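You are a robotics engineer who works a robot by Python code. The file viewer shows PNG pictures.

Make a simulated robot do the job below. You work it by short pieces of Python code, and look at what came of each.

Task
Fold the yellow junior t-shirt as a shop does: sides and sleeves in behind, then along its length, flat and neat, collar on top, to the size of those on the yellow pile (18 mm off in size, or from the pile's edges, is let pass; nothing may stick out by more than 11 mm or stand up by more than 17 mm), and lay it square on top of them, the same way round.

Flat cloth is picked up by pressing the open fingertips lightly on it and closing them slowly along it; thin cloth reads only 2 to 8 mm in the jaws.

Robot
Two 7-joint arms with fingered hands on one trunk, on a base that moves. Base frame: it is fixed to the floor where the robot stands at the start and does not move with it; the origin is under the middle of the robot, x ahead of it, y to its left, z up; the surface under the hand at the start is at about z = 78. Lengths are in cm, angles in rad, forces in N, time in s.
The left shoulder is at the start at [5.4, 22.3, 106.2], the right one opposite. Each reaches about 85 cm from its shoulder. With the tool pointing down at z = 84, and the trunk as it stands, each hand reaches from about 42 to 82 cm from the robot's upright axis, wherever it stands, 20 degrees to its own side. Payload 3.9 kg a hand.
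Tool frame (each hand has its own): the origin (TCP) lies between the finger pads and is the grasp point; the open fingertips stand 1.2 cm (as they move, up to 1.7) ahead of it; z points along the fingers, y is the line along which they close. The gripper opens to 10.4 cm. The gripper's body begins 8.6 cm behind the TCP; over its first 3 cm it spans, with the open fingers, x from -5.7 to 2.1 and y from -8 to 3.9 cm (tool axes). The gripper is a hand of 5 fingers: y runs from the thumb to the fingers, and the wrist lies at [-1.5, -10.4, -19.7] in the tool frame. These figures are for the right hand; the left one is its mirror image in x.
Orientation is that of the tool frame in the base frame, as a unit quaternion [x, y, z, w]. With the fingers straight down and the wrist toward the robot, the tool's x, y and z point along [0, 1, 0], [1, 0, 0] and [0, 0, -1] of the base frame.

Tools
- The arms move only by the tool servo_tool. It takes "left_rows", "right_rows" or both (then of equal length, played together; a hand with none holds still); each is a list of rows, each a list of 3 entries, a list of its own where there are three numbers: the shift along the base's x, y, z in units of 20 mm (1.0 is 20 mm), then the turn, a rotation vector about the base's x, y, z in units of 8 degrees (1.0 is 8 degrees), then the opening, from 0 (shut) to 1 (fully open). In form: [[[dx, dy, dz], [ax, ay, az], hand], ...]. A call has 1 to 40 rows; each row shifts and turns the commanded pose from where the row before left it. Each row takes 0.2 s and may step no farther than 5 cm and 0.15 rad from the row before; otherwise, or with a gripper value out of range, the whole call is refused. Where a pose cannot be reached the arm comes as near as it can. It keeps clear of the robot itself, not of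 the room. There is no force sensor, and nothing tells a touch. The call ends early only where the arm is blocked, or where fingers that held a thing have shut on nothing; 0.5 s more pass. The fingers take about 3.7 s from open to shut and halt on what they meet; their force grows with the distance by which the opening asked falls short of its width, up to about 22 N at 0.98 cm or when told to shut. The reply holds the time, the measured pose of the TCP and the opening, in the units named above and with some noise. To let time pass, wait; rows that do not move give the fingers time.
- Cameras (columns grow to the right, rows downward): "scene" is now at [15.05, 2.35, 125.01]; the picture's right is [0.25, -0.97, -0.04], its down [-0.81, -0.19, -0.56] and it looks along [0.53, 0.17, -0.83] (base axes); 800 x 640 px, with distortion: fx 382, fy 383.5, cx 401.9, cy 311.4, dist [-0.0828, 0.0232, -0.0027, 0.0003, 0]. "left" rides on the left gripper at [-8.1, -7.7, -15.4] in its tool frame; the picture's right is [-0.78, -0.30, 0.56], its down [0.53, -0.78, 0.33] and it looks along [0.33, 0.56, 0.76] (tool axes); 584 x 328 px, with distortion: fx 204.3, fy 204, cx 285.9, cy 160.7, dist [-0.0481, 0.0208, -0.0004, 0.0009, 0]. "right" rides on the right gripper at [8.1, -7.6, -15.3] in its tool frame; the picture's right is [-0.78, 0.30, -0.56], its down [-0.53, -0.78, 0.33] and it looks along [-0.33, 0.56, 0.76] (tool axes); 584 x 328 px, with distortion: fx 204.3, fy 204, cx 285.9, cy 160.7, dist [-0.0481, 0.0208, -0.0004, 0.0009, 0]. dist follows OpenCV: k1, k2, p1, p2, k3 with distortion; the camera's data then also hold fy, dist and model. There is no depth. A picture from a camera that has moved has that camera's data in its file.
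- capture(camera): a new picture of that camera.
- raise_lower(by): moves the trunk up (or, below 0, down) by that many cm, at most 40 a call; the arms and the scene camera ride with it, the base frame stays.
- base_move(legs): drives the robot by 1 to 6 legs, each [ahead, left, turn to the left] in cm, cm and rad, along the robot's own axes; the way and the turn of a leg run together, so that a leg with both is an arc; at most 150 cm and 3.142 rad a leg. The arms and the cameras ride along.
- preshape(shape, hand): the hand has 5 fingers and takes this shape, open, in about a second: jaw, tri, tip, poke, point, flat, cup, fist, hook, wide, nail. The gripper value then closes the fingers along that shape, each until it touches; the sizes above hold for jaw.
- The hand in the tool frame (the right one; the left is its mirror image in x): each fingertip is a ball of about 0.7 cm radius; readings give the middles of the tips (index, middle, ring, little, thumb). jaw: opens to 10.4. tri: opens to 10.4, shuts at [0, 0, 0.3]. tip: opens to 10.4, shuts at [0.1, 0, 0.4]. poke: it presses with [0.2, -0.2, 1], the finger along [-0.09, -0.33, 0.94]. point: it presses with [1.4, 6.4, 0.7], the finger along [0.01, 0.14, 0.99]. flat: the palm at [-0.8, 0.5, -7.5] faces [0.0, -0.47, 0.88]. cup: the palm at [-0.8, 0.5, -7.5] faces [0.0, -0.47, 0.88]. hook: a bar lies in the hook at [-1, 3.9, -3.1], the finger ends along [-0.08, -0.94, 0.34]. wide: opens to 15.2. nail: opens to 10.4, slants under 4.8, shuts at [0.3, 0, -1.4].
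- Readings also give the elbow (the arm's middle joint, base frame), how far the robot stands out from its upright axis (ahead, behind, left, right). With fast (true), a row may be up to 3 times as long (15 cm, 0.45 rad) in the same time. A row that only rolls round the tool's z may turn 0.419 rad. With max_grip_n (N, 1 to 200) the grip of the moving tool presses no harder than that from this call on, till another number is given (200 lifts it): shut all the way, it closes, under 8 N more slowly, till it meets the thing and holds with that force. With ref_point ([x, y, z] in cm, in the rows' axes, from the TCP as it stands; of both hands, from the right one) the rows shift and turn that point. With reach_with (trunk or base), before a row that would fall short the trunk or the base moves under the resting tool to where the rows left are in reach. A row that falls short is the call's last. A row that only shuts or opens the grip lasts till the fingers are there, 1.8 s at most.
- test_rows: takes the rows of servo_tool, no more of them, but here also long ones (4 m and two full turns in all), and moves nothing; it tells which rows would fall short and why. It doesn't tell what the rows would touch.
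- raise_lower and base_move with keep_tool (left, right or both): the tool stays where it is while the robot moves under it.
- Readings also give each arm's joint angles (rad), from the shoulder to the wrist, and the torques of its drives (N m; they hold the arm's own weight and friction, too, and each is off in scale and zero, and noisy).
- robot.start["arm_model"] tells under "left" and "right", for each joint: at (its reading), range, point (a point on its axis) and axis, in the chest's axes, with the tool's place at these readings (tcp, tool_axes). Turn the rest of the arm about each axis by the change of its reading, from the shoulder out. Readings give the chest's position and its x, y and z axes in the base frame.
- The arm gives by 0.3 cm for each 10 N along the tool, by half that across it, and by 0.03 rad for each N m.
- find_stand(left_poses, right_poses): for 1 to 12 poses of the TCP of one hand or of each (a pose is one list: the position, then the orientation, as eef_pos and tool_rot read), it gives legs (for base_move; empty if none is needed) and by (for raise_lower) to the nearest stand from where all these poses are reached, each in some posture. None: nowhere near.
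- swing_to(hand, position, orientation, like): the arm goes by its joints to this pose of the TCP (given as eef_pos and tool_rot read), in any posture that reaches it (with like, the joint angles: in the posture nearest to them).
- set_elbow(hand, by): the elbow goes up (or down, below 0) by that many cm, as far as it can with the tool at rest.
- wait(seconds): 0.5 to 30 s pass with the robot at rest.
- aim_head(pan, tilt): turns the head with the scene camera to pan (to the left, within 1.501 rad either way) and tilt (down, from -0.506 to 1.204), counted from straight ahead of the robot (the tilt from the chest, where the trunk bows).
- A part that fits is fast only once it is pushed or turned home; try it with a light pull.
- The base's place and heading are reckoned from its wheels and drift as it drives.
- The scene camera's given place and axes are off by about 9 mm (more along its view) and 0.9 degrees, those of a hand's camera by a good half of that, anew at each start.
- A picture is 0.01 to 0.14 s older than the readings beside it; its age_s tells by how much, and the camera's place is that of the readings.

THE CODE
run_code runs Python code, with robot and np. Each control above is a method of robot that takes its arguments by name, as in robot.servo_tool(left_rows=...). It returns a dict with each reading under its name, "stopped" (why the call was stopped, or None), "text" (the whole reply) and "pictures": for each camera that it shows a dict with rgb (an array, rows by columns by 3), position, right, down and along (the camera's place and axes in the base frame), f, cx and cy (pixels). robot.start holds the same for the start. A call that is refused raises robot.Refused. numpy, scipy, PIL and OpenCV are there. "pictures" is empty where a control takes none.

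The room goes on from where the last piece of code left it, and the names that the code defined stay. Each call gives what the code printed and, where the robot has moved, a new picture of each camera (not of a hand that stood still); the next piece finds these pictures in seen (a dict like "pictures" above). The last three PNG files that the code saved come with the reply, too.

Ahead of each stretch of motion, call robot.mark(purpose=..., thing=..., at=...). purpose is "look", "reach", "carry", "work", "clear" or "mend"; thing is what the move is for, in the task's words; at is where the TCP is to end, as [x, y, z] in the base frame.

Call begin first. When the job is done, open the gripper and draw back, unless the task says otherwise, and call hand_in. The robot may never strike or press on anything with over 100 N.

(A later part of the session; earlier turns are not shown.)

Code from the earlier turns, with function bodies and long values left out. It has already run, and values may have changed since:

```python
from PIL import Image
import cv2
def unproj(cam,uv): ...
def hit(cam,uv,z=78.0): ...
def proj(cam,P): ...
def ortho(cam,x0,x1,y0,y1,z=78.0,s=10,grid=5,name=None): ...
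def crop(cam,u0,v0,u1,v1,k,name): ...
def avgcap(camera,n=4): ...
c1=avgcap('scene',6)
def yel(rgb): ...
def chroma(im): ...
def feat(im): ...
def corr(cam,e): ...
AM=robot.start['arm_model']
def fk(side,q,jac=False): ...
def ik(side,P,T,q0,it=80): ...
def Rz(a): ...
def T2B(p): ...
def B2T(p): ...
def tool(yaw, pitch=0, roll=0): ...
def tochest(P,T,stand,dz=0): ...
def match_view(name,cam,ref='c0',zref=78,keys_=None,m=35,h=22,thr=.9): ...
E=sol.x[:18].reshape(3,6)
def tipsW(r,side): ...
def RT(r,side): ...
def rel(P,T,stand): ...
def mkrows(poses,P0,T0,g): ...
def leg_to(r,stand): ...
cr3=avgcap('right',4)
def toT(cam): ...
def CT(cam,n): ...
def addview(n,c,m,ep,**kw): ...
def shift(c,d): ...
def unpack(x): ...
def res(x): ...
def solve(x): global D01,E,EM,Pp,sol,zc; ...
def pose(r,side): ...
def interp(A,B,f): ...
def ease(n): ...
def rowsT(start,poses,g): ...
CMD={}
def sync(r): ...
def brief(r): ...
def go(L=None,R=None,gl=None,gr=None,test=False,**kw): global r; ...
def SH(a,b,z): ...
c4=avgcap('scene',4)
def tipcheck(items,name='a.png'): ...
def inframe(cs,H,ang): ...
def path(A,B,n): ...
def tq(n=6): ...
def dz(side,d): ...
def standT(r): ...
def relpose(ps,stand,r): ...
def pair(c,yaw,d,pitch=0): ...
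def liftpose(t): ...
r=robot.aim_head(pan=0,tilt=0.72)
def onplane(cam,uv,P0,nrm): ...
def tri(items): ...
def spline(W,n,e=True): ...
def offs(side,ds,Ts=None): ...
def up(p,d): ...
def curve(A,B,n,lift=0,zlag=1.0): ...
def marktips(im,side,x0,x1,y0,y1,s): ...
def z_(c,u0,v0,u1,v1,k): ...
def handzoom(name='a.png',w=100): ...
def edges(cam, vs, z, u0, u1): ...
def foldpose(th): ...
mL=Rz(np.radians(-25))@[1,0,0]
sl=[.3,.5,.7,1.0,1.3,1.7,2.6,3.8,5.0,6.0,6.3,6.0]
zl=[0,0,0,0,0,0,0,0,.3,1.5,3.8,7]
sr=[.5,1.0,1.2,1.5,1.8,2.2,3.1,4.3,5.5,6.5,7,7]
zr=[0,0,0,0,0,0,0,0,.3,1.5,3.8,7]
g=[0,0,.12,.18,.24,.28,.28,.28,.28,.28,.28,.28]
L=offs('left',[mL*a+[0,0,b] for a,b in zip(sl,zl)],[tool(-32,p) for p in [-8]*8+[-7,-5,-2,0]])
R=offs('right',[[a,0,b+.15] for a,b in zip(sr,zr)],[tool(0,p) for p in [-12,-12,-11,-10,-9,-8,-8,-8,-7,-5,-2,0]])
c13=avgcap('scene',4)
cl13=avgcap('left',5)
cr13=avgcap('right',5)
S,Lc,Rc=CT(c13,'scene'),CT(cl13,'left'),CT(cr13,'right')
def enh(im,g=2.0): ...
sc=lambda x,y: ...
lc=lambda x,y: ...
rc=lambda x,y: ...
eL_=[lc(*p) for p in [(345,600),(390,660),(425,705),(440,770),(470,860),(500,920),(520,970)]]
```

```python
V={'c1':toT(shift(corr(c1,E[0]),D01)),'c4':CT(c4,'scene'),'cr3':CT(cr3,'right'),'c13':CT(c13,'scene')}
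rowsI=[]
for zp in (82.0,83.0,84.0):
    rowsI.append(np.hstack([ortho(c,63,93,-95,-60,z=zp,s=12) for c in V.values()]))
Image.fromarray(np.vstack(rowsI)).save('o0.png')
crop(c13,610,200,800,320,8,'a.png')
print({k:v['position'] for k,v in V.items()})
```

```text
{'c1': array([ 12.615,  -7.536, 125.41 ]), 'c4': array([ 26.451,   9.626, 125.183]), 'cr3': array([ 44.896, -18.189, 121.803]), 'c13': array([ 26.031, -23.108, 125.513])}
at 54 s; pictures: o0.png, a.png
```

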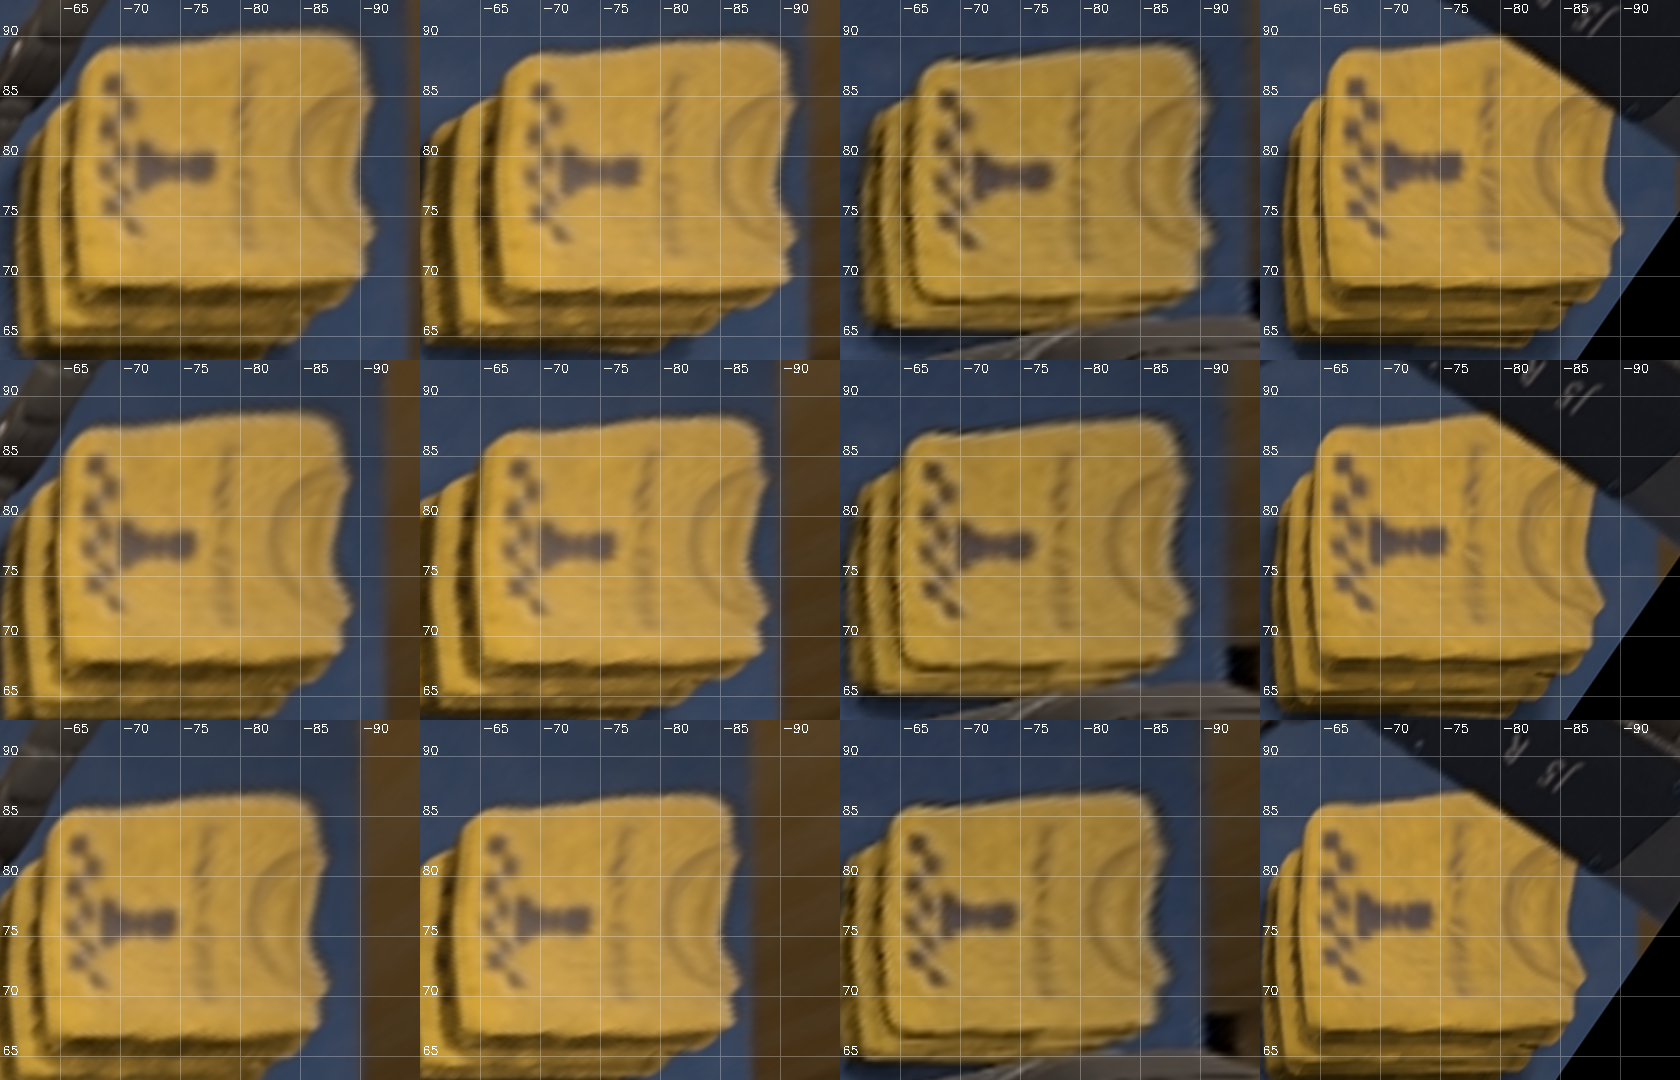

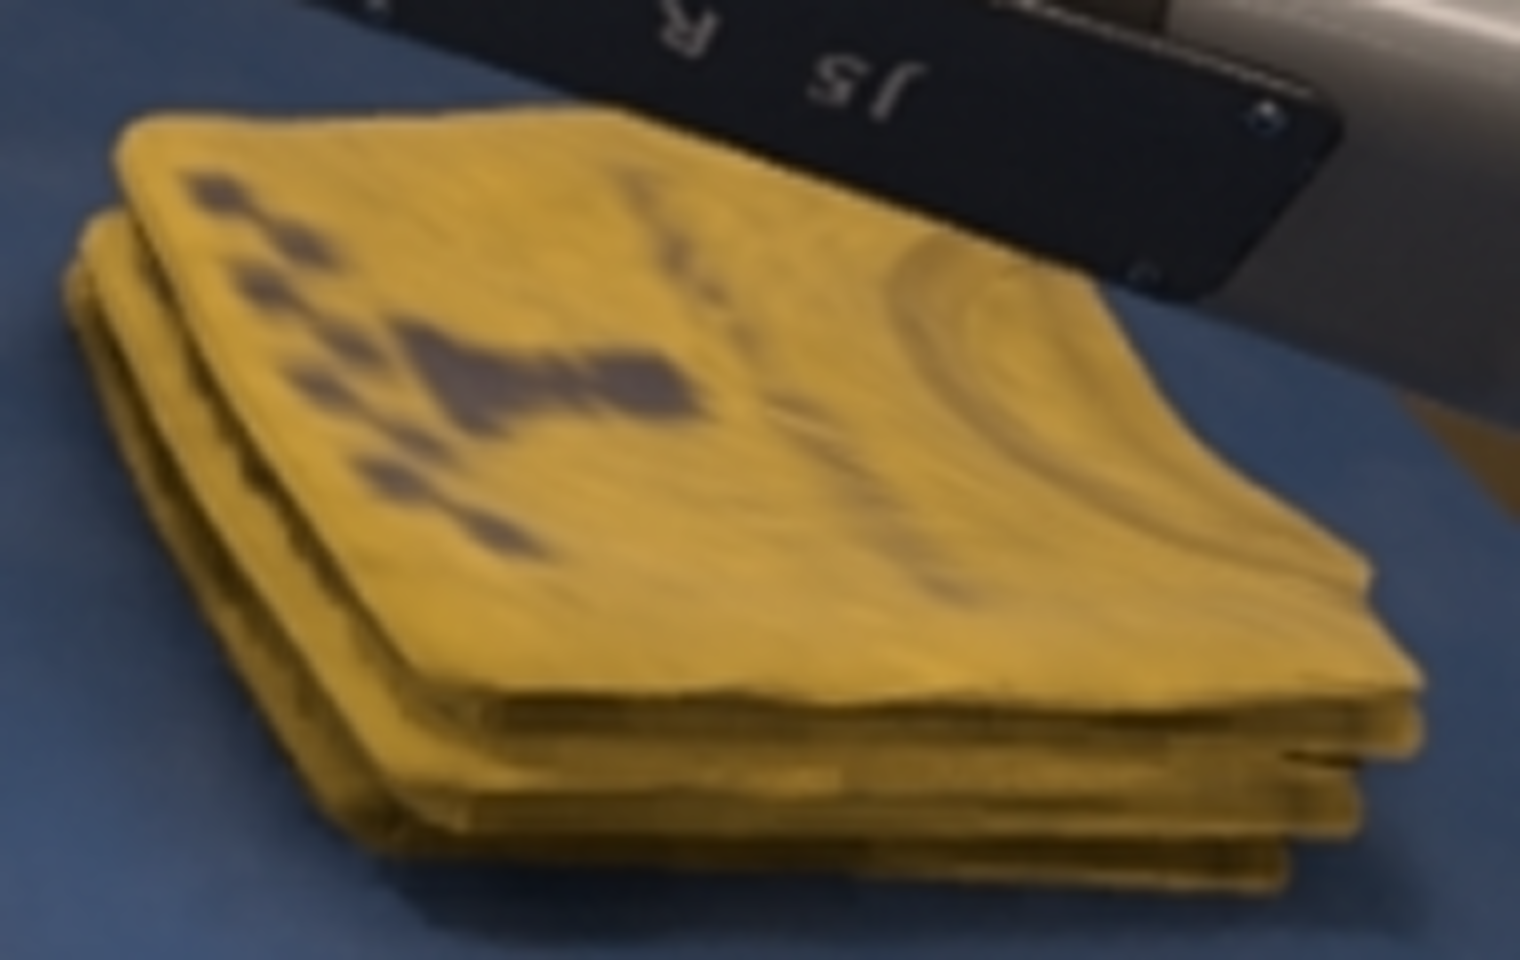

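```python
def LP(u,v,z,roll=15,pitch=0): return (np.array([u,v,z],float),tool(-90,pitch,roll))
def RP(u,v,z,roll=15,pitch=0): return (np.array([u,v,z],float),tool(90,pitch,-roll))
print(LP(0,0,0)[1],RP(0,0,0)[1])
def ikrep(stand,seq):
    for sd_,ps in seq.items():
        q=r[sd_+'_joint angles'];o=[]
        for P,T in ps:
            q,ep,er,pt=ik(sd_,*tochest(P,T,stand),q,150);o.append('%.1f/el%.2f/j2 %.2f/j6 %.2f'%(ep,q[3],q[1],q[5]))
        print('  ',sd_,o)
for stand in [(17,-15,-25),(17,-17,-20),(17,-13,-20),(19,-17,-20)]:
  for rl,rr_ in ((10,15),(15,20)):
    print(stand,rl,rr_)
    ikrep(stand,{'left':[LP(84.2,-43,79,rl),LP(84.2,-21,99,rl),LP(84.2,1,80,rl)],'right':[RP(68.3,-43,79,rr_),RP(68.3,-21,99,rr_),RP(68.3,1,80,rr_)]})
```

```text
[[ 0.966  0.     0.259]
 [ 0.    -1.     0.   ]
 [ 0.259  0.    -0.966]] [[-0.966  0.     0.259]
 [ 0.     1.    -0.   ]
 [-0.259  0.    -0.966]]
(17, -15, -25) 10 15
   left ['0.0/el0.30/j2 -0.03/j6 -0.97', '0.0/el1.18/j2 0.72/j6 -1.32', '0.0/el1.31/j2 1.19/j6 -1.13']
   right ['7.0/el0.69/j2 0.11/j6 1.44', '4.2/el1.07/j2 -0.12/j6 1.45', '9.3/el0.73/j2 -0.37/j6 0.90']
(17, -15, -25) 15 20
   left ['0.0/el0.58/j2 0.09/j6 -0.86', '0.0/el1.28/j2 0.76/j6 -1.23', '0.0/el1.40/j2 1.24/j6 -1.01']
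   right ['6.8/el0.89/j2 0.20/j6 1.37', '4.1/el1.19/j2 -0.06/j6 1.36', '6.3/el0.86/j2 -0.37/j6 0.80']
(17, -17, -20) 10 15
   left ['0.7/el0.22/j2 -0.13/j6 -0.99', '0.0/el1.10/j2 0.59/j6 -1.40', '0.0/el1.21/j2 1.05/j6 -1.22']
   right ['6.2/el1.02/j2 0.30/j6 1.40', '3.8/el1.20/j2 -0.02/j6 1.42', '6.3/el0.76/j2 -0.37/j6 0.88']
(17, -17, -20) 15 20
   left ['0.0/el0.43/j2 -0.04/j6 -0.89', '0.0/el1.20/j2 0.66/j6 -1.24', '0.0/el1.31/j2 1.11/j6 -1.08']
   right ['6.2/el1.15/j2 0.36/j6 1.32', '3.7/el1.31/j2 0.04/j6 1.32', '3.4/el0.89/j2 -0.37/j6 0.77']
(17, -13, -20) 10 15
   left ['3.5/el0.06/j2 -0.26/j6 -0.96', '26.4/el0.06/j2 -0.37/j6 -1.83', '40.6/el0.06/j2 -0.37/j6 -1.79']
   right ['6.7/el0.87/j2 0.29/j6 1.45', '4.0/el1.22/j2 0.05/j6 1.47', '2.1/el0.88/j2 -0.37/j6 0.92']
(17, -13, -20) 15 20
   left ['2.1/el0.06/j2 -0.27/j6 -0.89', '28.6/el0.06/j2 -0.37/j6 -1.76', '43.8/el0.06/j2 -0.37/j6 -1.67']
   right ['6.7/el1.02/j2 0.36/j6 1.38', '3.9/el1.32/j2 0.10/j6 1.38', '3.4/el1.02/j2 -0.35/j6 0.79']
(19, -17, -20) 10 15
   left ['0.0/el0.49/j2 -0.02/j6 -0.95', '0.0/el1.22/j2 0.67/j6 -1.30', '0.0/el1.32/j2 1.13/j6 -1.15']
   right ['5.9/el1.18/j2 0.37/j6 1.39', '3.5/el1.33/j2 0.03/j6 1.41', '3.1/el0.91/j2 -0.37/j6 0.85']
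(19, -17, -20) 15 20
   left ['0.0/el0.68/j2 0.06/j6 -0.85', '0.0/el1.32/j2 0.71/j6 -1.22', '0.0/el1.41/j2 1.18/j6 -1.03']
   right ['5.9/el1.29/j2 0.43/j6 1.30', '3.4/el1.42/j2 0.08/j6 1.31', '1.2/el1.03/j2 -0.37/j6 0.73']
at 54 s; pictures: none, as the robot has not moved
```

```python
def iktrack(sd_,stand,ps,q=None):
    q=np.array(r[sd_+'_joint angles'] if q is None else q);worst=0;info=[]
    rg=np.array(AM[sd_]['range'])
    for P,T in ps:
        q,ep,er,pt=ik(sd_,*tochest(P,T,stand),q,60)
        sh=np.array(AM[sd_]['point'][1]);ext=np.linalg.norm(pt[5]-sh)
        m=np.minimum(q-rg[:,0],rg[:,1]-q);m[3]=9
        info.append((round(ep+30*er,1),round(ext,1),int(m.argmin())+1,round(m.min(),2)))
    return info,q
for stand in [(17,-27,25),(18,-25,20),(18,-27,15),(18,-22,30)]:
    print(stand,'right far')
    print('   R',iktrack('right',stand,[RP(84.2,-43,79,15),RP(84.2,-21,99,15),RP(84.2,1,80,15)])[0])
    print('   L',iktrack('left',stand,[LP(68.3,-43,79,20),LP(68.3,-21,99,20),LP(68.3,1,80,20)])[0])
for stand in [(18,-19,-5),(18,-19,-12)]:
    print(stand,'left far')
    print('   L',iktrack('left',stand,[LP(84.2,-43,79,25),LP(84.2,-21,99,25),LP(84.2,1,80,25)])[0])
    print('   R',iktrack('right',stand,[RP(68.3,-43,79,25),RP(68.3,-21,99,25),RP(68.3,1,80,25)])[0])
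for stand in [(18,-70,25),(18,-70,15)]:
    print(stand,'pile right far')
    print('   R',iktrack('right',stand,[RP(85,-62,106,15),RP(85,-86,85,15),RP(85,-92,85,15)])[0])
    print('   L',iktrack('left',stand,[LP(69,-62,106,20),LP(69,-86,85,20),LP(69,-92,85,20)])[0])
```

```text
(17, -27, 25) right far
   R [(np.float64(48.6), np.float64(53.8), 7, np.float64(0.03)), (np.float64(30.1), np.float64(54.2), 7, np.float64(0.03)), (np.float64(42.3), np.float64(63.1), 7, np.float64(0.03))]
   L [(np.float64(10.8), np.float64(58.1), 2, np.float64(0.03)), (np.float64(0.0), np.float64(52.5), 2, np.float64(0.46)), (np.float64(0.0), np.float64(53.8), 6, np.float64(0.83))]
(18, -25, 20) right far
   R [(np.float64(50.0), np.float64(54.8), 7, np.float64(0.03)), (np.float64(31.2), np.float64(54.7), 7, np.float64(0.03)), (np.float64(43.3), np.float64(63.1), 7, np.float64(0.03))]
   L [(np.float64(4.4), np.float64(57.1), 2, np.float64(0.03)), (np.float64(0.0), np.float64(50.0), 2, np.float64(0.55)), (np.float64(0.0), np.float64(50.3), 6, np.float64(0.9))]
(18, -27, 15) right far
   R [(np.float64(49.7), np.float64(56.1), 7, np.float64(0.03)), (np.float64(33.4), np.float64(57.3), 7, np.float64(0.03)), (np.float64(45.7), np.float64(63.1), 7, np.float64(0.03))]
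   L [(np.float64(0.0), np.float64(54.5), 2, np.float64(0.16)), (np.float64(0.0), np.float64(47.8), 2, np.float64(0.73)), (np.float64(0.0), np.float64(49.0), 6, np.float64(0.92))]
(18, -22, 30) right far
   R [(np.float64(53.6), np.float64(53.6), 7, np.float64(0.03)), (np.float64(29.2), np.float64(50.3), 7, np.float64(0.03)), (np.float64(26.2), np.float64(56.7), 7, np.float64(0.03))]
   L [(np.float64(28.6), np.float64(58.7), 2, np.float64(0.03)), (np.float64(0.0), np.float64(54.1), 2, np.float64(0.25)), (np.float64(0.0), np.float64(53.5), 2, np.float64(0.68))]
(18, -19, -5) left far
   L [(np.float64(6.4), np.float64(63.1), 2, np.float64(0.03)), (np.float64(0.0), np.float64(55.1), 2, np.float64(0.77)), (np.float64(0.0), np.float64(53.6), 6, np.float64(1.02))]
   R [(np.float64(46.6), np.float64(44.9), 7, np.float64(0.03)), (np.float64(22.5), np.float64(43.7), 7, np.float64(0.03)), (np.float64(5.9), np.float64(52.2), 7, np.float64(0.03))]
(18, -19, -12) left far
   L [(np.float64(0.0), np.float64(61.0), 2, np.float64(0.32)), (np.float64(0.0), np.float64(52.4), 6, np.float64(0.93)), (np.float64(0.0), np.float64(51.2), 5, np.float64(1.03))]
   R [(np.float64(48.5), np.float64(47.9), 7, np.float64(0.03)), (np.float64(25.6), np.float64(46.6), 7, np.float64(0.03)), (np.float64(15.3), np.float64(54.7), 7, np.float64(0.03))]
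(18, -70, 25) pile right far
   R [(np.float64(30.1), np.float64(56.6), 7, np.float64(0.03)), (np.float64(45.3), np.float64(52.7), 7, np.float64(0.03)), (np.float64(50.5), np.float64(54.7), 7, np.float64(0.03))]
   L [(np.float64(0.0), np.float64(54.1), 2, np.float64(0.48)), (np.float64(9.4), np.float64(57.4), 2, np.float64(0.03)), (np.float64(24.0), np.float64(58.8), 2, np.float64(0.03))]
(18, -70, 15) pile right far
   R [(np.float64(37.0), np.float64(61.0), 7, np.float64(0.03)), (np.float64(47.9), np.float64(56.2), 7, np.float64(0.03)), (np.float64(53.2), np.float64(58.0), 7, np.float64(0.03))]
   L [(np.float64(0.0), np.float64(50.4), 2, np.float64(0.72)), (np.float64(0.0), np.float64(54.6), 2, np.float64(0.16)), (np.float64(6.5), np.float64(57.8), 2, np.float64(0.03))]
at 54 s; pictures: none, as the robot has not moved
```

```python
qf=np.array([1.8,0.8,-1.3,1.4,1.5,-1.0,-0.5])
def show(x): return [tuple(float(a) for a in t) for t in x[0]]
for stand in [(18,-19,-12),(18,-18,-15),(18,-20,-15),(18,-20,-20)]:
  for rl,rr_ in ((15,20),(22,22)):
    print(stand,'left far',rl,rr_)
    a=iktrack('left',stand,[LP(84.2,-43,79,rl),LP(84.2,-21,99,rl),LP(84.2,1,80,rl),LP(84.2,6,80,rl)]);print('   L',show(a))
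    a=iktrack('right',stand,[RP(68.3,-43,79,rr_),RP(68.3,-21,99,rr_),RP(68.3,1,80,rr_),RP(68.3,6,80,rr_)],qf);print('   R',show(a),a[1])
for stand in [(18,-70,-15),(18,-70,-22)]:
    print(stand,'pile left far')
    print('   L',show(iktrack('left',stand,[LP(85,-62,106,15),LP(85,-86,85,15),LP(85,-92,85,15)])))
    print('   R',show(iktrack('right',stand,[RP(69,-62,106,20),RP(69,-86,85,20),RP(69,-92,85,20)],qf)))
```

```text
(18, -19, -12) left far 15 20
   L [(0.6, 63.1, 2.0, 0.13), (0.0, 55.8, 6.0, 0.72), (0.0, 54.3, 6.0, 0.86), (0.0, 55.5, 6.0, 0.79)]
   R [(0.0, 46.9, 6.0, 1.03), (0.0, 47.4, 2.0, 0.7), (0.0, 55.7, 2.0, 0.1), (9.6, 58.5, 2.0, 0.03)] [ 1.503 -0.371 -1.536  0.902  1.323 -0.831 -0.528]
(18, -19, -12) left far 22 22
   L [(0.0, 61.7, 2.0, 0.28), (0.0, 53.4, 6.0, 0.89), (0.0, 52.1, 6.0, 1.02), (0.0, 53.3, 6.0, 0.93)]
   R [(0.0, 46.3, 6.0, 1.07), (0.0, 46.8, 2.0, 0.71), (0.0, 55.2, 2.0, 0.11), (8.6, 58.0, 2.0, 0.03)] [ 1.494 -0.371 -1.538  0.936  1.261 -0.822 -0.494]
(18, -18, -15) left far 15 20
   L [(0.0, 63.0, 2.0, 0.2), (0.0, 54.9, 6.0, 0.77), (0.0, 53.2, 6.0, 0.9), (0.0, 54.3, 6.0, 0.82)]
   R [(0.0, 48.3, 6.0, 0.99), (0.0, 48.4, 2.0, 0.65), (0.0, 56.1, 2.0, 0.07), (12.5, 58.5, 2.0, 0.03)] [ 1.498 -0.371 -1.538  0.896  1.345 -0.834 -0.568]
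(18, -18, -15) left far 22 22
   L [(0.0, 61.1, 2.0, 0.36), (0.0, 52.5, 6.0, 0.89), (0.0, 51.0, 5.0, 1.01), (0.0, 52.1, 6.0, 0.97)]
   R [(0.0, 47.7, 6.0, 1.02), (0.0, 47.7, 2.0, 0.66), (0.0, 55.6, 2.0, 0.08), (11.5, 58.1, 2.0, 0.03)] [ 1.489 -0.371 -1.54   0.93   1.284 -0.822 -0.535]
(18, -20, -15) left far 15 20
   L [(0.0, 61.9, 2.0, 0.35), (0.0, 54.4, 6.0, 0.76), (0.0, 53.6, 6.0, 0.87), (0.0, 54.9, 6.0, 0.79)]
   R [(0.0, 47.8, 6.0, 1.02), (0.0, 48.8, 2.0, 0.6), (3.2, 57.2, 2.0, 0.03), (18.2, 59.2, 2.0, 0.03)] [ 1.497 -0.371 -1.54   0.839  1.346 -0.831 -0.571]
(18, -20, -15) left far 22 22
   L [(0.0, 60.0, 2.0, 0.44), (0.0, 52.1, 6.0, 0.87), (0.0, 51.4, 5.0, 0.98), (0.0, 52.7, 6.0, 0.94)]
   R [(0.0, 47.2, 6.0, 1.06), (0.0, 48.1, 2.0, 0.62), (2.1, 56.7, 2.0, 0.03), (17.2, 58.8, 2.0, 0.03)] [ 1.488 -0.371 -1.542  0.871  1.285 -0.819 -0.539]
(18, -20, -20) left far 15 20
   L [(0.0, 59.9, 2.0, 0.55), (0.0, 52.6, 6.0, 0.76), (0.0, 52.2, 5.0, 0.92), (0.0, 53.6, 6.0, 0.83)]
   R [(0.0, 49.8, 2.0, 0.95), (0.0, 50.6, 2.0, 0.49), (13.2, 58.2, 2.0, 0.03), (26.1, 59.4, 2.0, 0.03)] [ 1.484 -0.371 -1.544  0.817  1.361 -0.838 -0.613]
(18, -20, -20) left far 22 22
   L [(0.0, 58.1, 2.0, 0.61), (0.0, 50.2, 6.0, 0.87), (0.0, 50.0, 5.0, 0.91), (0.0, 51.4, 5.0, 0.86)]
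   R [(0.0, 49.2, 2.0, 0.97), (0.0, 50.0, 2.0, 0.5), (12.2, 57.7, 2.0, 0.03), (25.2, 59.1, 2.0, 0.03)] [ 1.474 -0.371 -1.546  0.848  1.302 -0.825 -0.584]
(18, -70, -15) pile left far
   L [(0.0, 56.2, 6.0, 0.58), (0.0, 58.7, 2.0, 0.62), (0.0, 61.6, 2.0, 0.39)]
   R [(0.0, 54.3, 2.0, 0.32), (0.0, 46.8, 2.0, 0.96), (0.0, 47.6, 6.0, 0.92)]
(18, -70, -22) pile left far
   L [(0.0, 53.9, 6.0, 0.58), (0.0, 56.0, 2.0, 0.85), (0.0, 58.8, 2.0, 0.66)]
   R [(0.0, 56.6, 2.0, 0.16), (0.0, 49.6, 2.0, 0.78), (0.0, 50.4, 2.0, 0.87)]
at 54 s; pictures: none, as the robot has not moved
```

```python
P0=CMD['left'][0]
W=[[*P0,-32,0],[73,-7.5,85.5,-12,-5],[68.6,-5.2,82.6,-6,-8],[68.6,-5.0,80.9,-6,-8],[70,-5.1,80.45,-6,-8],[75,-5.6,80.45,-6,-8],[79.3,-6.2,80.5,-6,-8],[81.2,-6.6,82,-8,-6],[81.5,-9,86,-18,-2],[80,-16,90,-35,0]]
X=spline(W,26)
L=[(x[:3],tool(x[3],x[4])) for x in X]
go(L,None,.28,test=True)
robot.mark(purpose="work",thing="sleeve of the t-shirt",at=T2B([79.3,-6.2,80.5]).tolist())
go(L,None,.28)
c14=avgcap('scene',4);crop(c14,235,200,565,330,5,'b.png')
ortho(CT(c14,'scene'),55,95,-55,10,z=78.5,s=18,name='o0.png');
```

```text
every row is in reach
left fingertips at the last pose, as now bent (base frame): [[82.9, 7.5, 89.8], [83.4, 9.1, 89.8], [83.9, 10.6, 90.2], [84.6, 12.0, 91.4], [78.9, 9.4, 89.9]]
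t 59.7 stopped None chest [18.68, -17.99, 106.7]
left [ 79.87 -16.06  90.22] err [-0.13 -0.06  0.22] [0.2 0.1 0. ] w 2.94 q [1.794, 0.314, -1.566, 1.011, 1.562, -0.986, 0.08] 
   tips [[-0.65, 2.1, 0.44], [1.1, 2.15, 0.44], [2.66, 2.25, -0.05], [4.31, 2.36, -1.21], [-0.04, -2.24, 0.25]] tq [18.59, 0.54, 6.91, 1.89, -0.11, 0.85, 0.1]
right [ 75.49 -43.1   87.17] err [-0.21  0.1   0.12] [ 0.2 -0.   0.1] w 2.86 q [1.883, 0.731, -1.78, 1.529, -1.967, 1.049, -2.178] 
   tips [[0.58, 2.21, 0.41], [-1.08, 2.14, 0.39], [-2.72, 2.28, 0.02], [-4.21, 2.39, -1.22], [-0.02, -2.22, 0.27]] tq [22.18, -2.13, 9.76, -2.35, -0.67, -0.39, 0.08]
at 60 s; pictures: scene, left, b.png, o0.png
```

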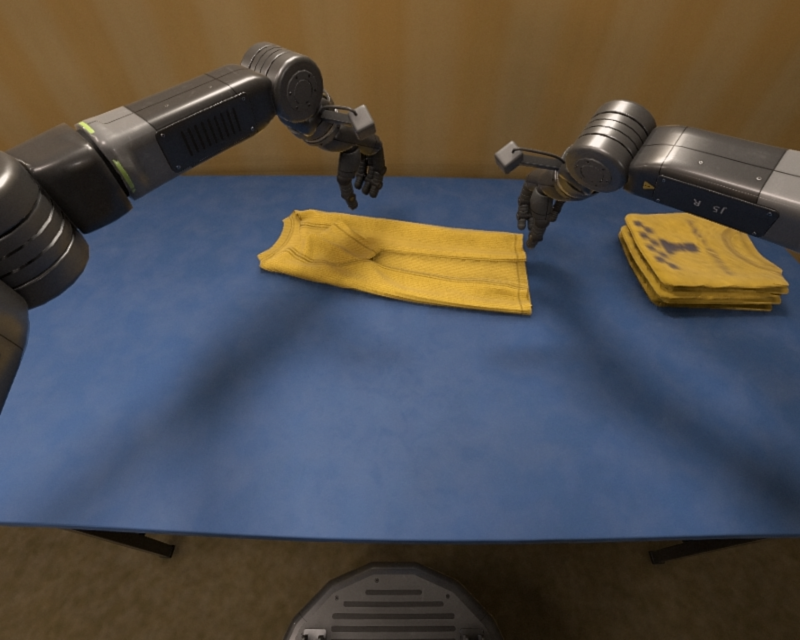

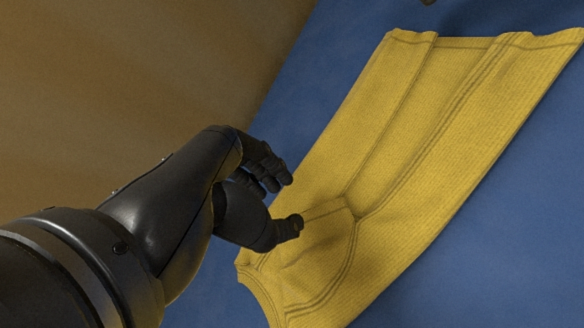

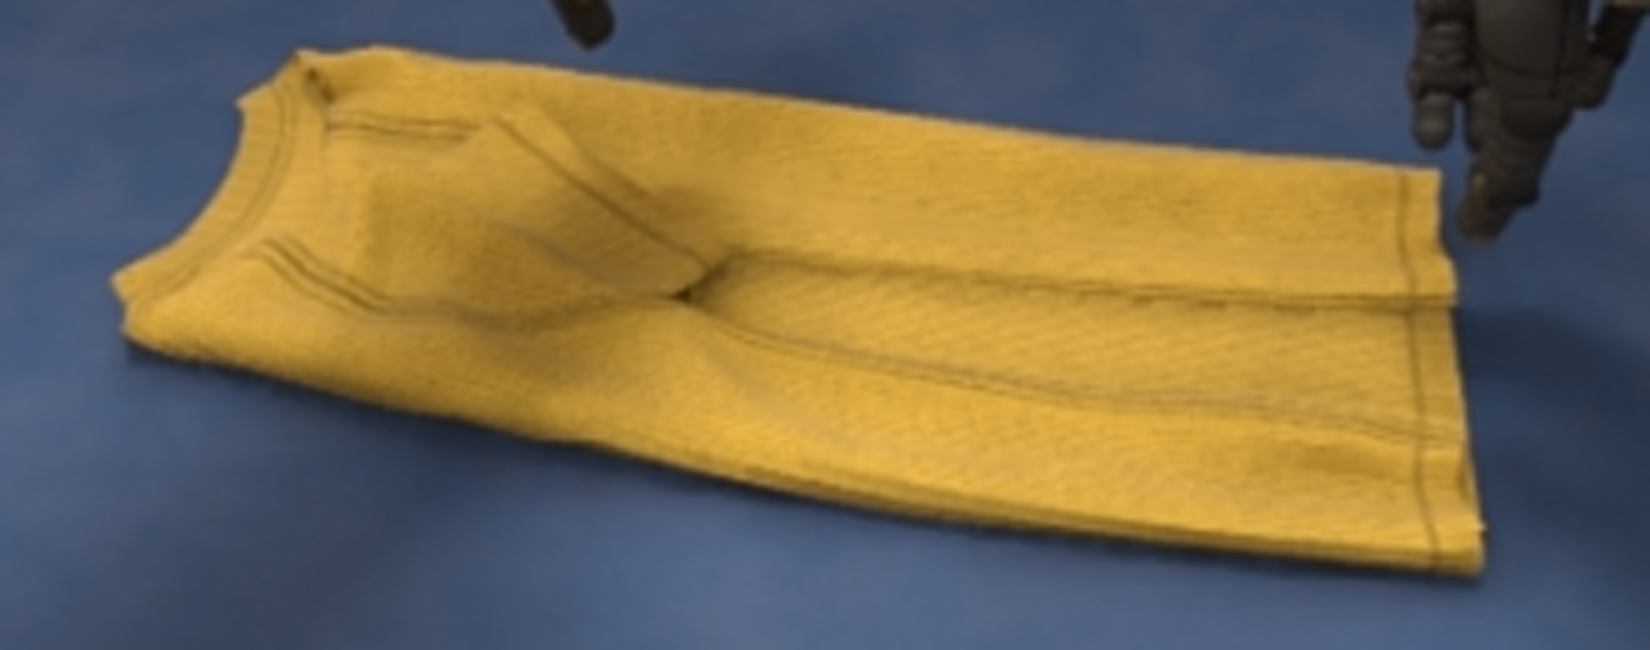

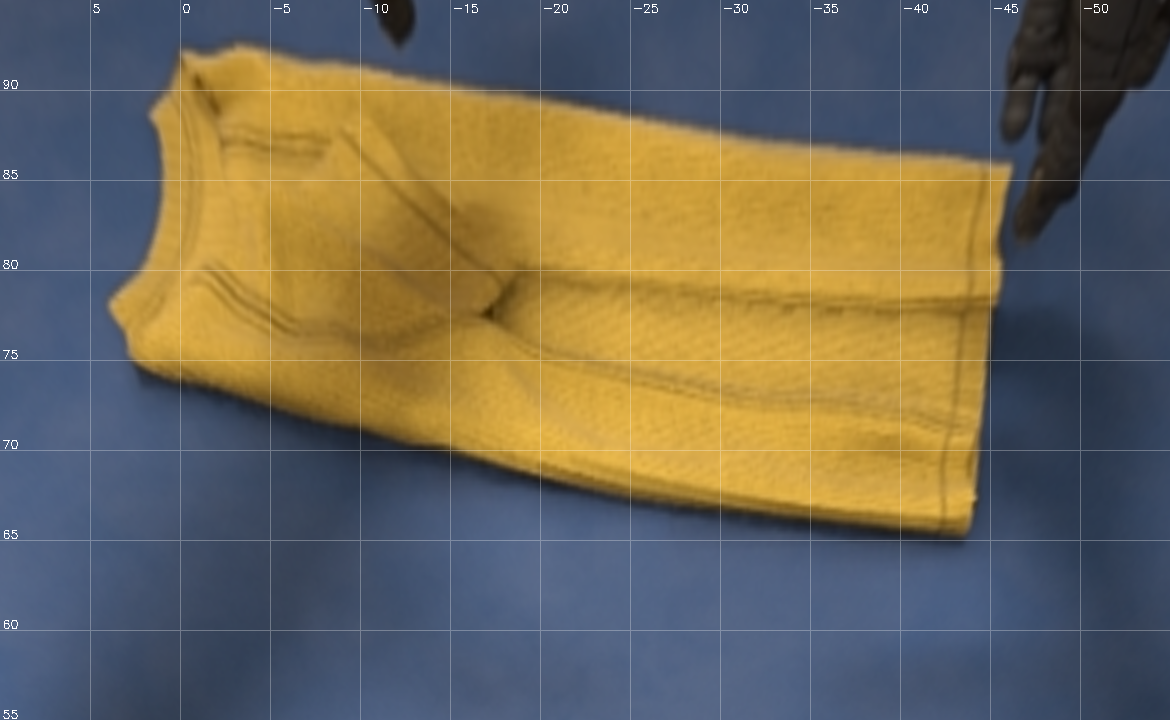

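```python
cl14=avgcap('left',5);cr14=avgcap('right',5)
S,Lc,Rc=CT(c14,'scene'),CT(cl14,'left'),CT(cr14,'right')
Image.fromarray(np.vstack([enh(ortho(c,62,96,-50,8,z=78.7,s=20)) for c in (Lc,Rc)])).save('o0.png')
Image.fromarray(enh(z_(cl14,220,130,500,328,5))).save('a.png')
Image.fromarray(enh(z_(c14,250,200,410,305,9))).save('b.png')
```

```text
at 60 s; pictures: o0.png, a.png, b.png
```

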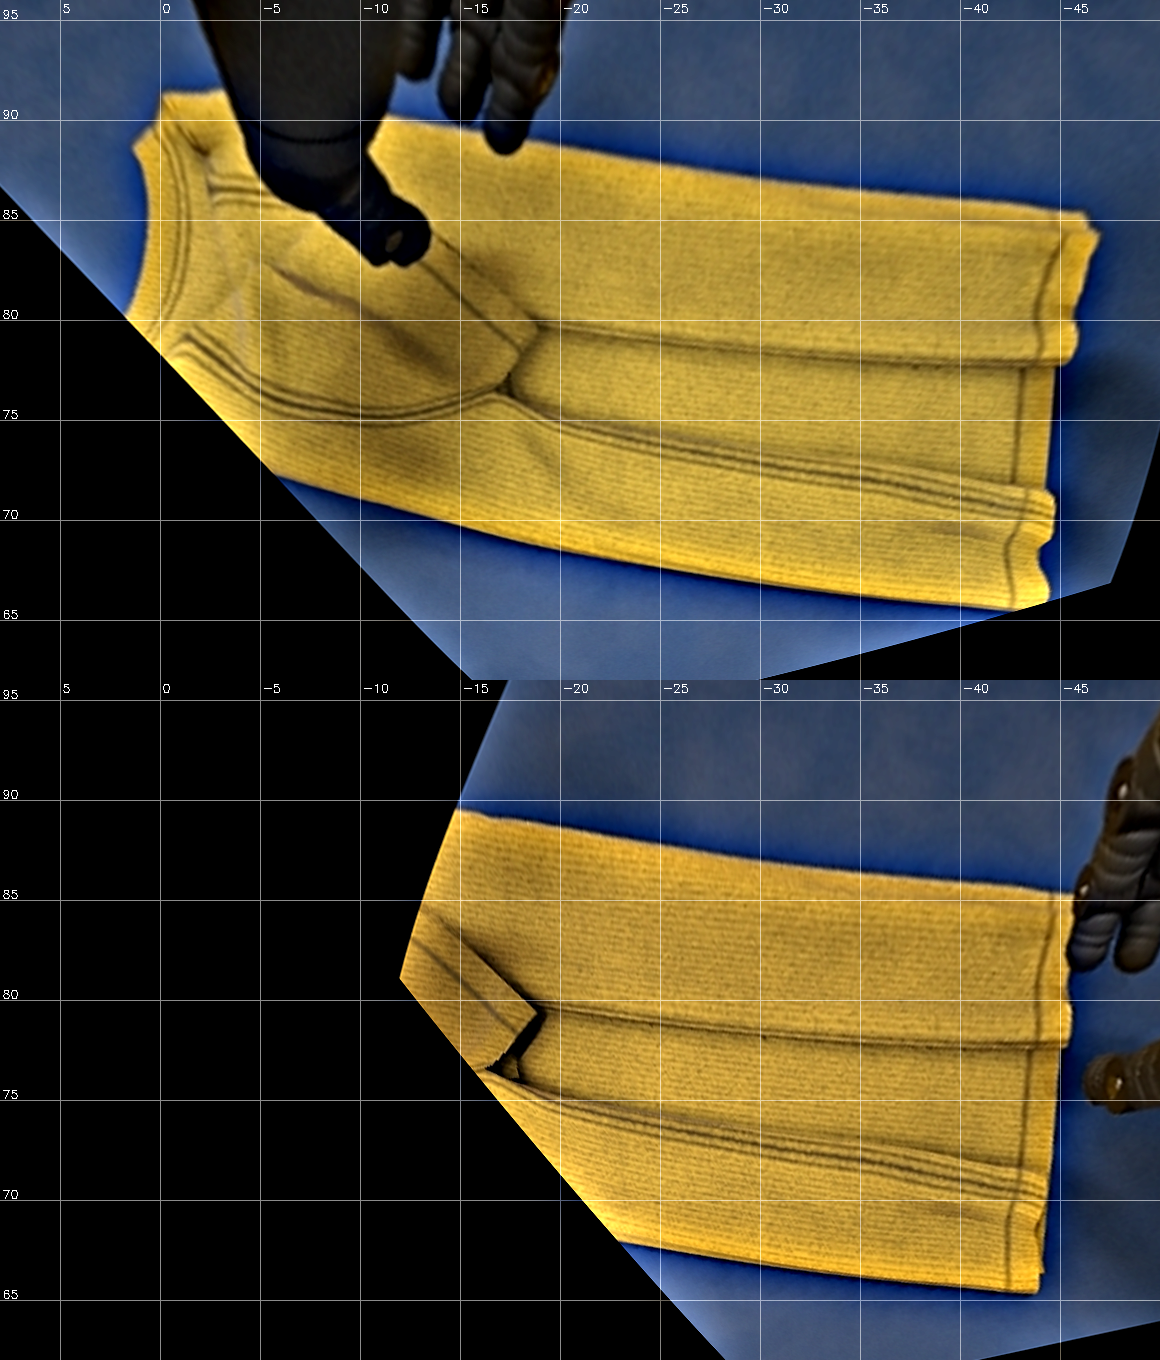

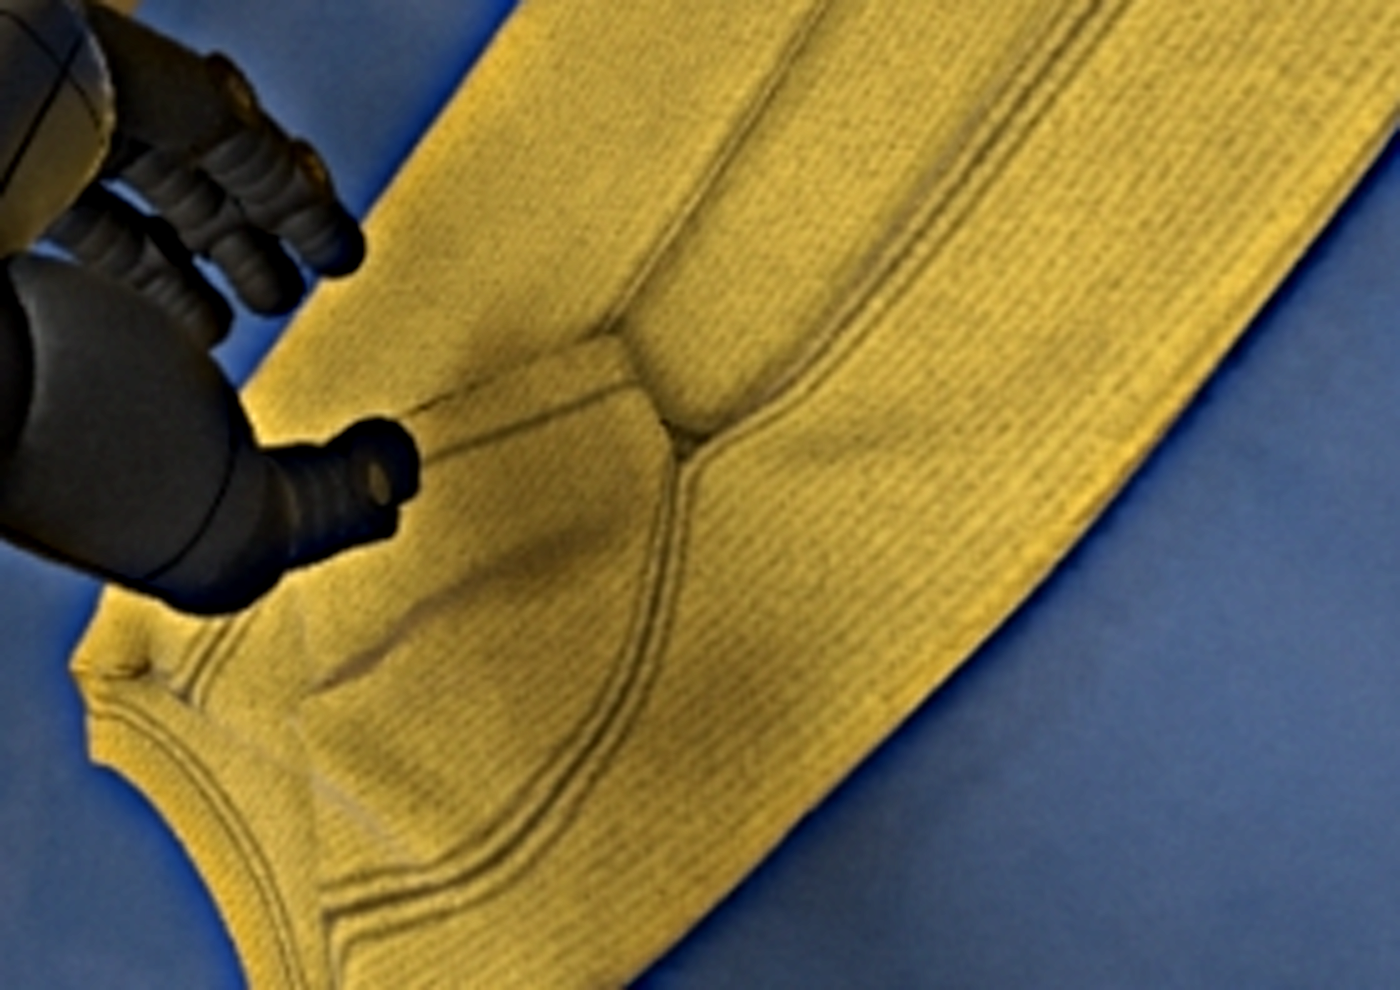

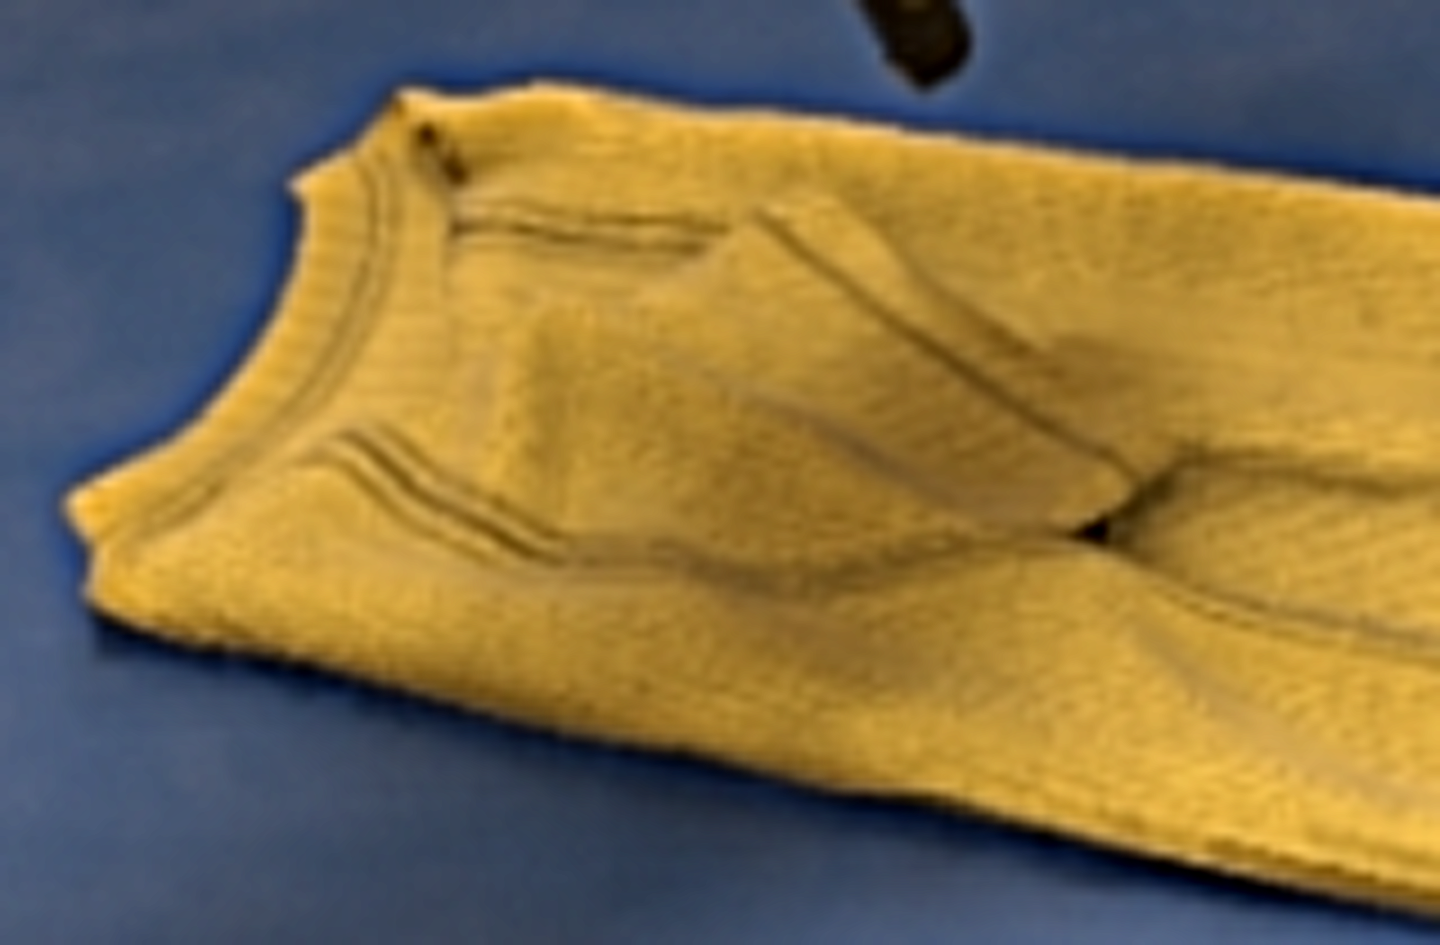

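```python
sc=lambda x,y:(250+(x+.5)/9-.5,200+(y+.5)/9-.5)
lc=lambda x,y:(220+(x+.5)/5-.5,130+(y+.5)/5-.5)
for n,it in {'seam top':[(S,sc(345,447)),(Lc,lc(328,915))],'armpit':[(S,sc(1095,540)),(Lc,lc(683,458))],'cuff seam end':[(S,sc(1138,480)),(Lc,lc(637,378))],'far corner':[(S,sc(398,92)),(Lc,lc(72,662))],'far tip':[(S,sc(290,185)),(Lc,lc(90,755))],'far seam end':[(S,sc(455,230)),(Lc,lc(183,692))]}.items():
    print(n,tri(it))
def curve_tri(cA,ptsA,cB,curveB,z0=77.5,z1=83):
    cb=np.array(curveB);t=np.linspace(0,len(cb)-1,300);cb=np.c_[np.interp(t,range(len(cb)),cb[:,0]),np.interp(t,range(len(cb)),cb[:,1])]
    for p in ptsA:
        d=unproj(cA,[p])[0];zs=np.arange(z0,z1,.05)
        P=cA['position']+d*((zs-cA['position'][2])/d[2])[:,None];uv=proj(cB,P)
        e=np.linalg.norm(uv[:,None]-cb[None],axis=2).min(1);i=e.argmin();print(P[i].round(2),round(e[i],2))
curve_tri(S,[sc(*p) for p in [(400,480),(470,520),(560,553),(650,555),(720,575),(800,585),(900,565),(1000,542)]],Lc,[lc(*p) for p in [(328,915),(440,888),(510,835),(580,745),(640,660),(668,570),(683,460)]])
```

```text
seam top (array([78.955, -1.763, 79.206]), [array([-0.1, -0.1]), array([ 0.1, -0.1])])
armpit (array([ 76.215, -17.126,  79.524]), [array([-1.1,  0. ]), array([ 0.6, -1.4])])
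cuff seam end (array([ 78.179, -18.09 ,  79.376]), [array([ 0.3, -0. ]), array([-0.2,  0.4])])
far corner (array([90.929, -0.496, 79.181]), [array([0.5, 0.4]), array([-0.7,  0.4])])
far tip (array([89.441,  2.033, 77.751]), [array([0.2, 0.2]), array([-0.3,  0.2])])
far seam end (array([86.712, -2.501, 78.637]), [array([0.4, 0.3]), array([-0.5,  0.3])])
[77.81 -3.18 79.35] 0.09
[76.55 -4.87 79.45] 0.16
[75.81 -6.77 79.3 ] 0.18
[75.42 -8.67 79.65] 0.14
[ 75.32 -10.01  79.25] 0.14
[ 75.08 -11.61  79.25] 0.25
[ 75.11 -13.62  79.8 ] 0.08
[ 75.54 -15.54  80.05] 0.12
at 60 s; pictures: none, as the robot has not moved
```

```python
def fr(cam,o,a): return inframe(cam,np.array([o[0],o[1],0]),np.radians(a))
o13,a13=(76.3,3.8),0.5;o14,a14=(83.35,2.7),-12
ims=[]
for cam,o,a in ((CT(c13,'scene'),o13,a13),(CT(c14,'scene'),o14,a14),(CT(cl13,'left'),o13,a13),(CT(cl14,'left'),o14,a14)):
    ims.append(enh(ortho(fr(cam,o,a),-13,13,-32,3,z=78.4,s=22,grid=2),1.5))
Image.fromarray(np.vstack([np.hstack(ims[:2]),np.hstack(ims[2:])])).save('o0.png')
for cam,o,a in ((CT(c13,'scene'),o13,a13),(CT(c14,'scene'),o14,a14)):
    print([(v,float(x),float(y),round(float(y-x),1)) for v,x,y in edges(fr(cam,o,a),[-2.5,-4,-6,-9,-13,-18,-24,-32,-40,-46],78.5,-14,14)])
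```

```text
[(-2.5, -9.25, 9.2, 18.4), (-4, -9.6, 9.85, 19.4), (-6, -9.8, 10.15, 20.0), (-9, -10.05, 10.0, 20.1), (-13, -10.0, 10.0, 20.0), (-18, -10.15, 10.25, 20.4), (-24, -10.6, 10.35, 20.9), (-32, -10.65, 10.05, 20.7), (-40, -10.65, 9.9, 20.6), (-46, -10.6, 10.05, 20.6)]
[(-2.5, -8.45, 9.3, 17.8), (-4, -8.7, 10.15, 18.9), (-6, -8.65, 10.15, 18.8), (-9, -8.9, 10.25, 19.1), (-13, -9.2, 10.35, 19.5), (-18, -9.45, 10.5, 19.9), (-24, -9.75, 10.8, 20.6), (-32, -9.7, 10.95, 20.6), (-40, -9.0, 11.7, 20.7), (-46, -8.4, 12.4, 20.8)]
at 60 s; pictures: o0.png
```

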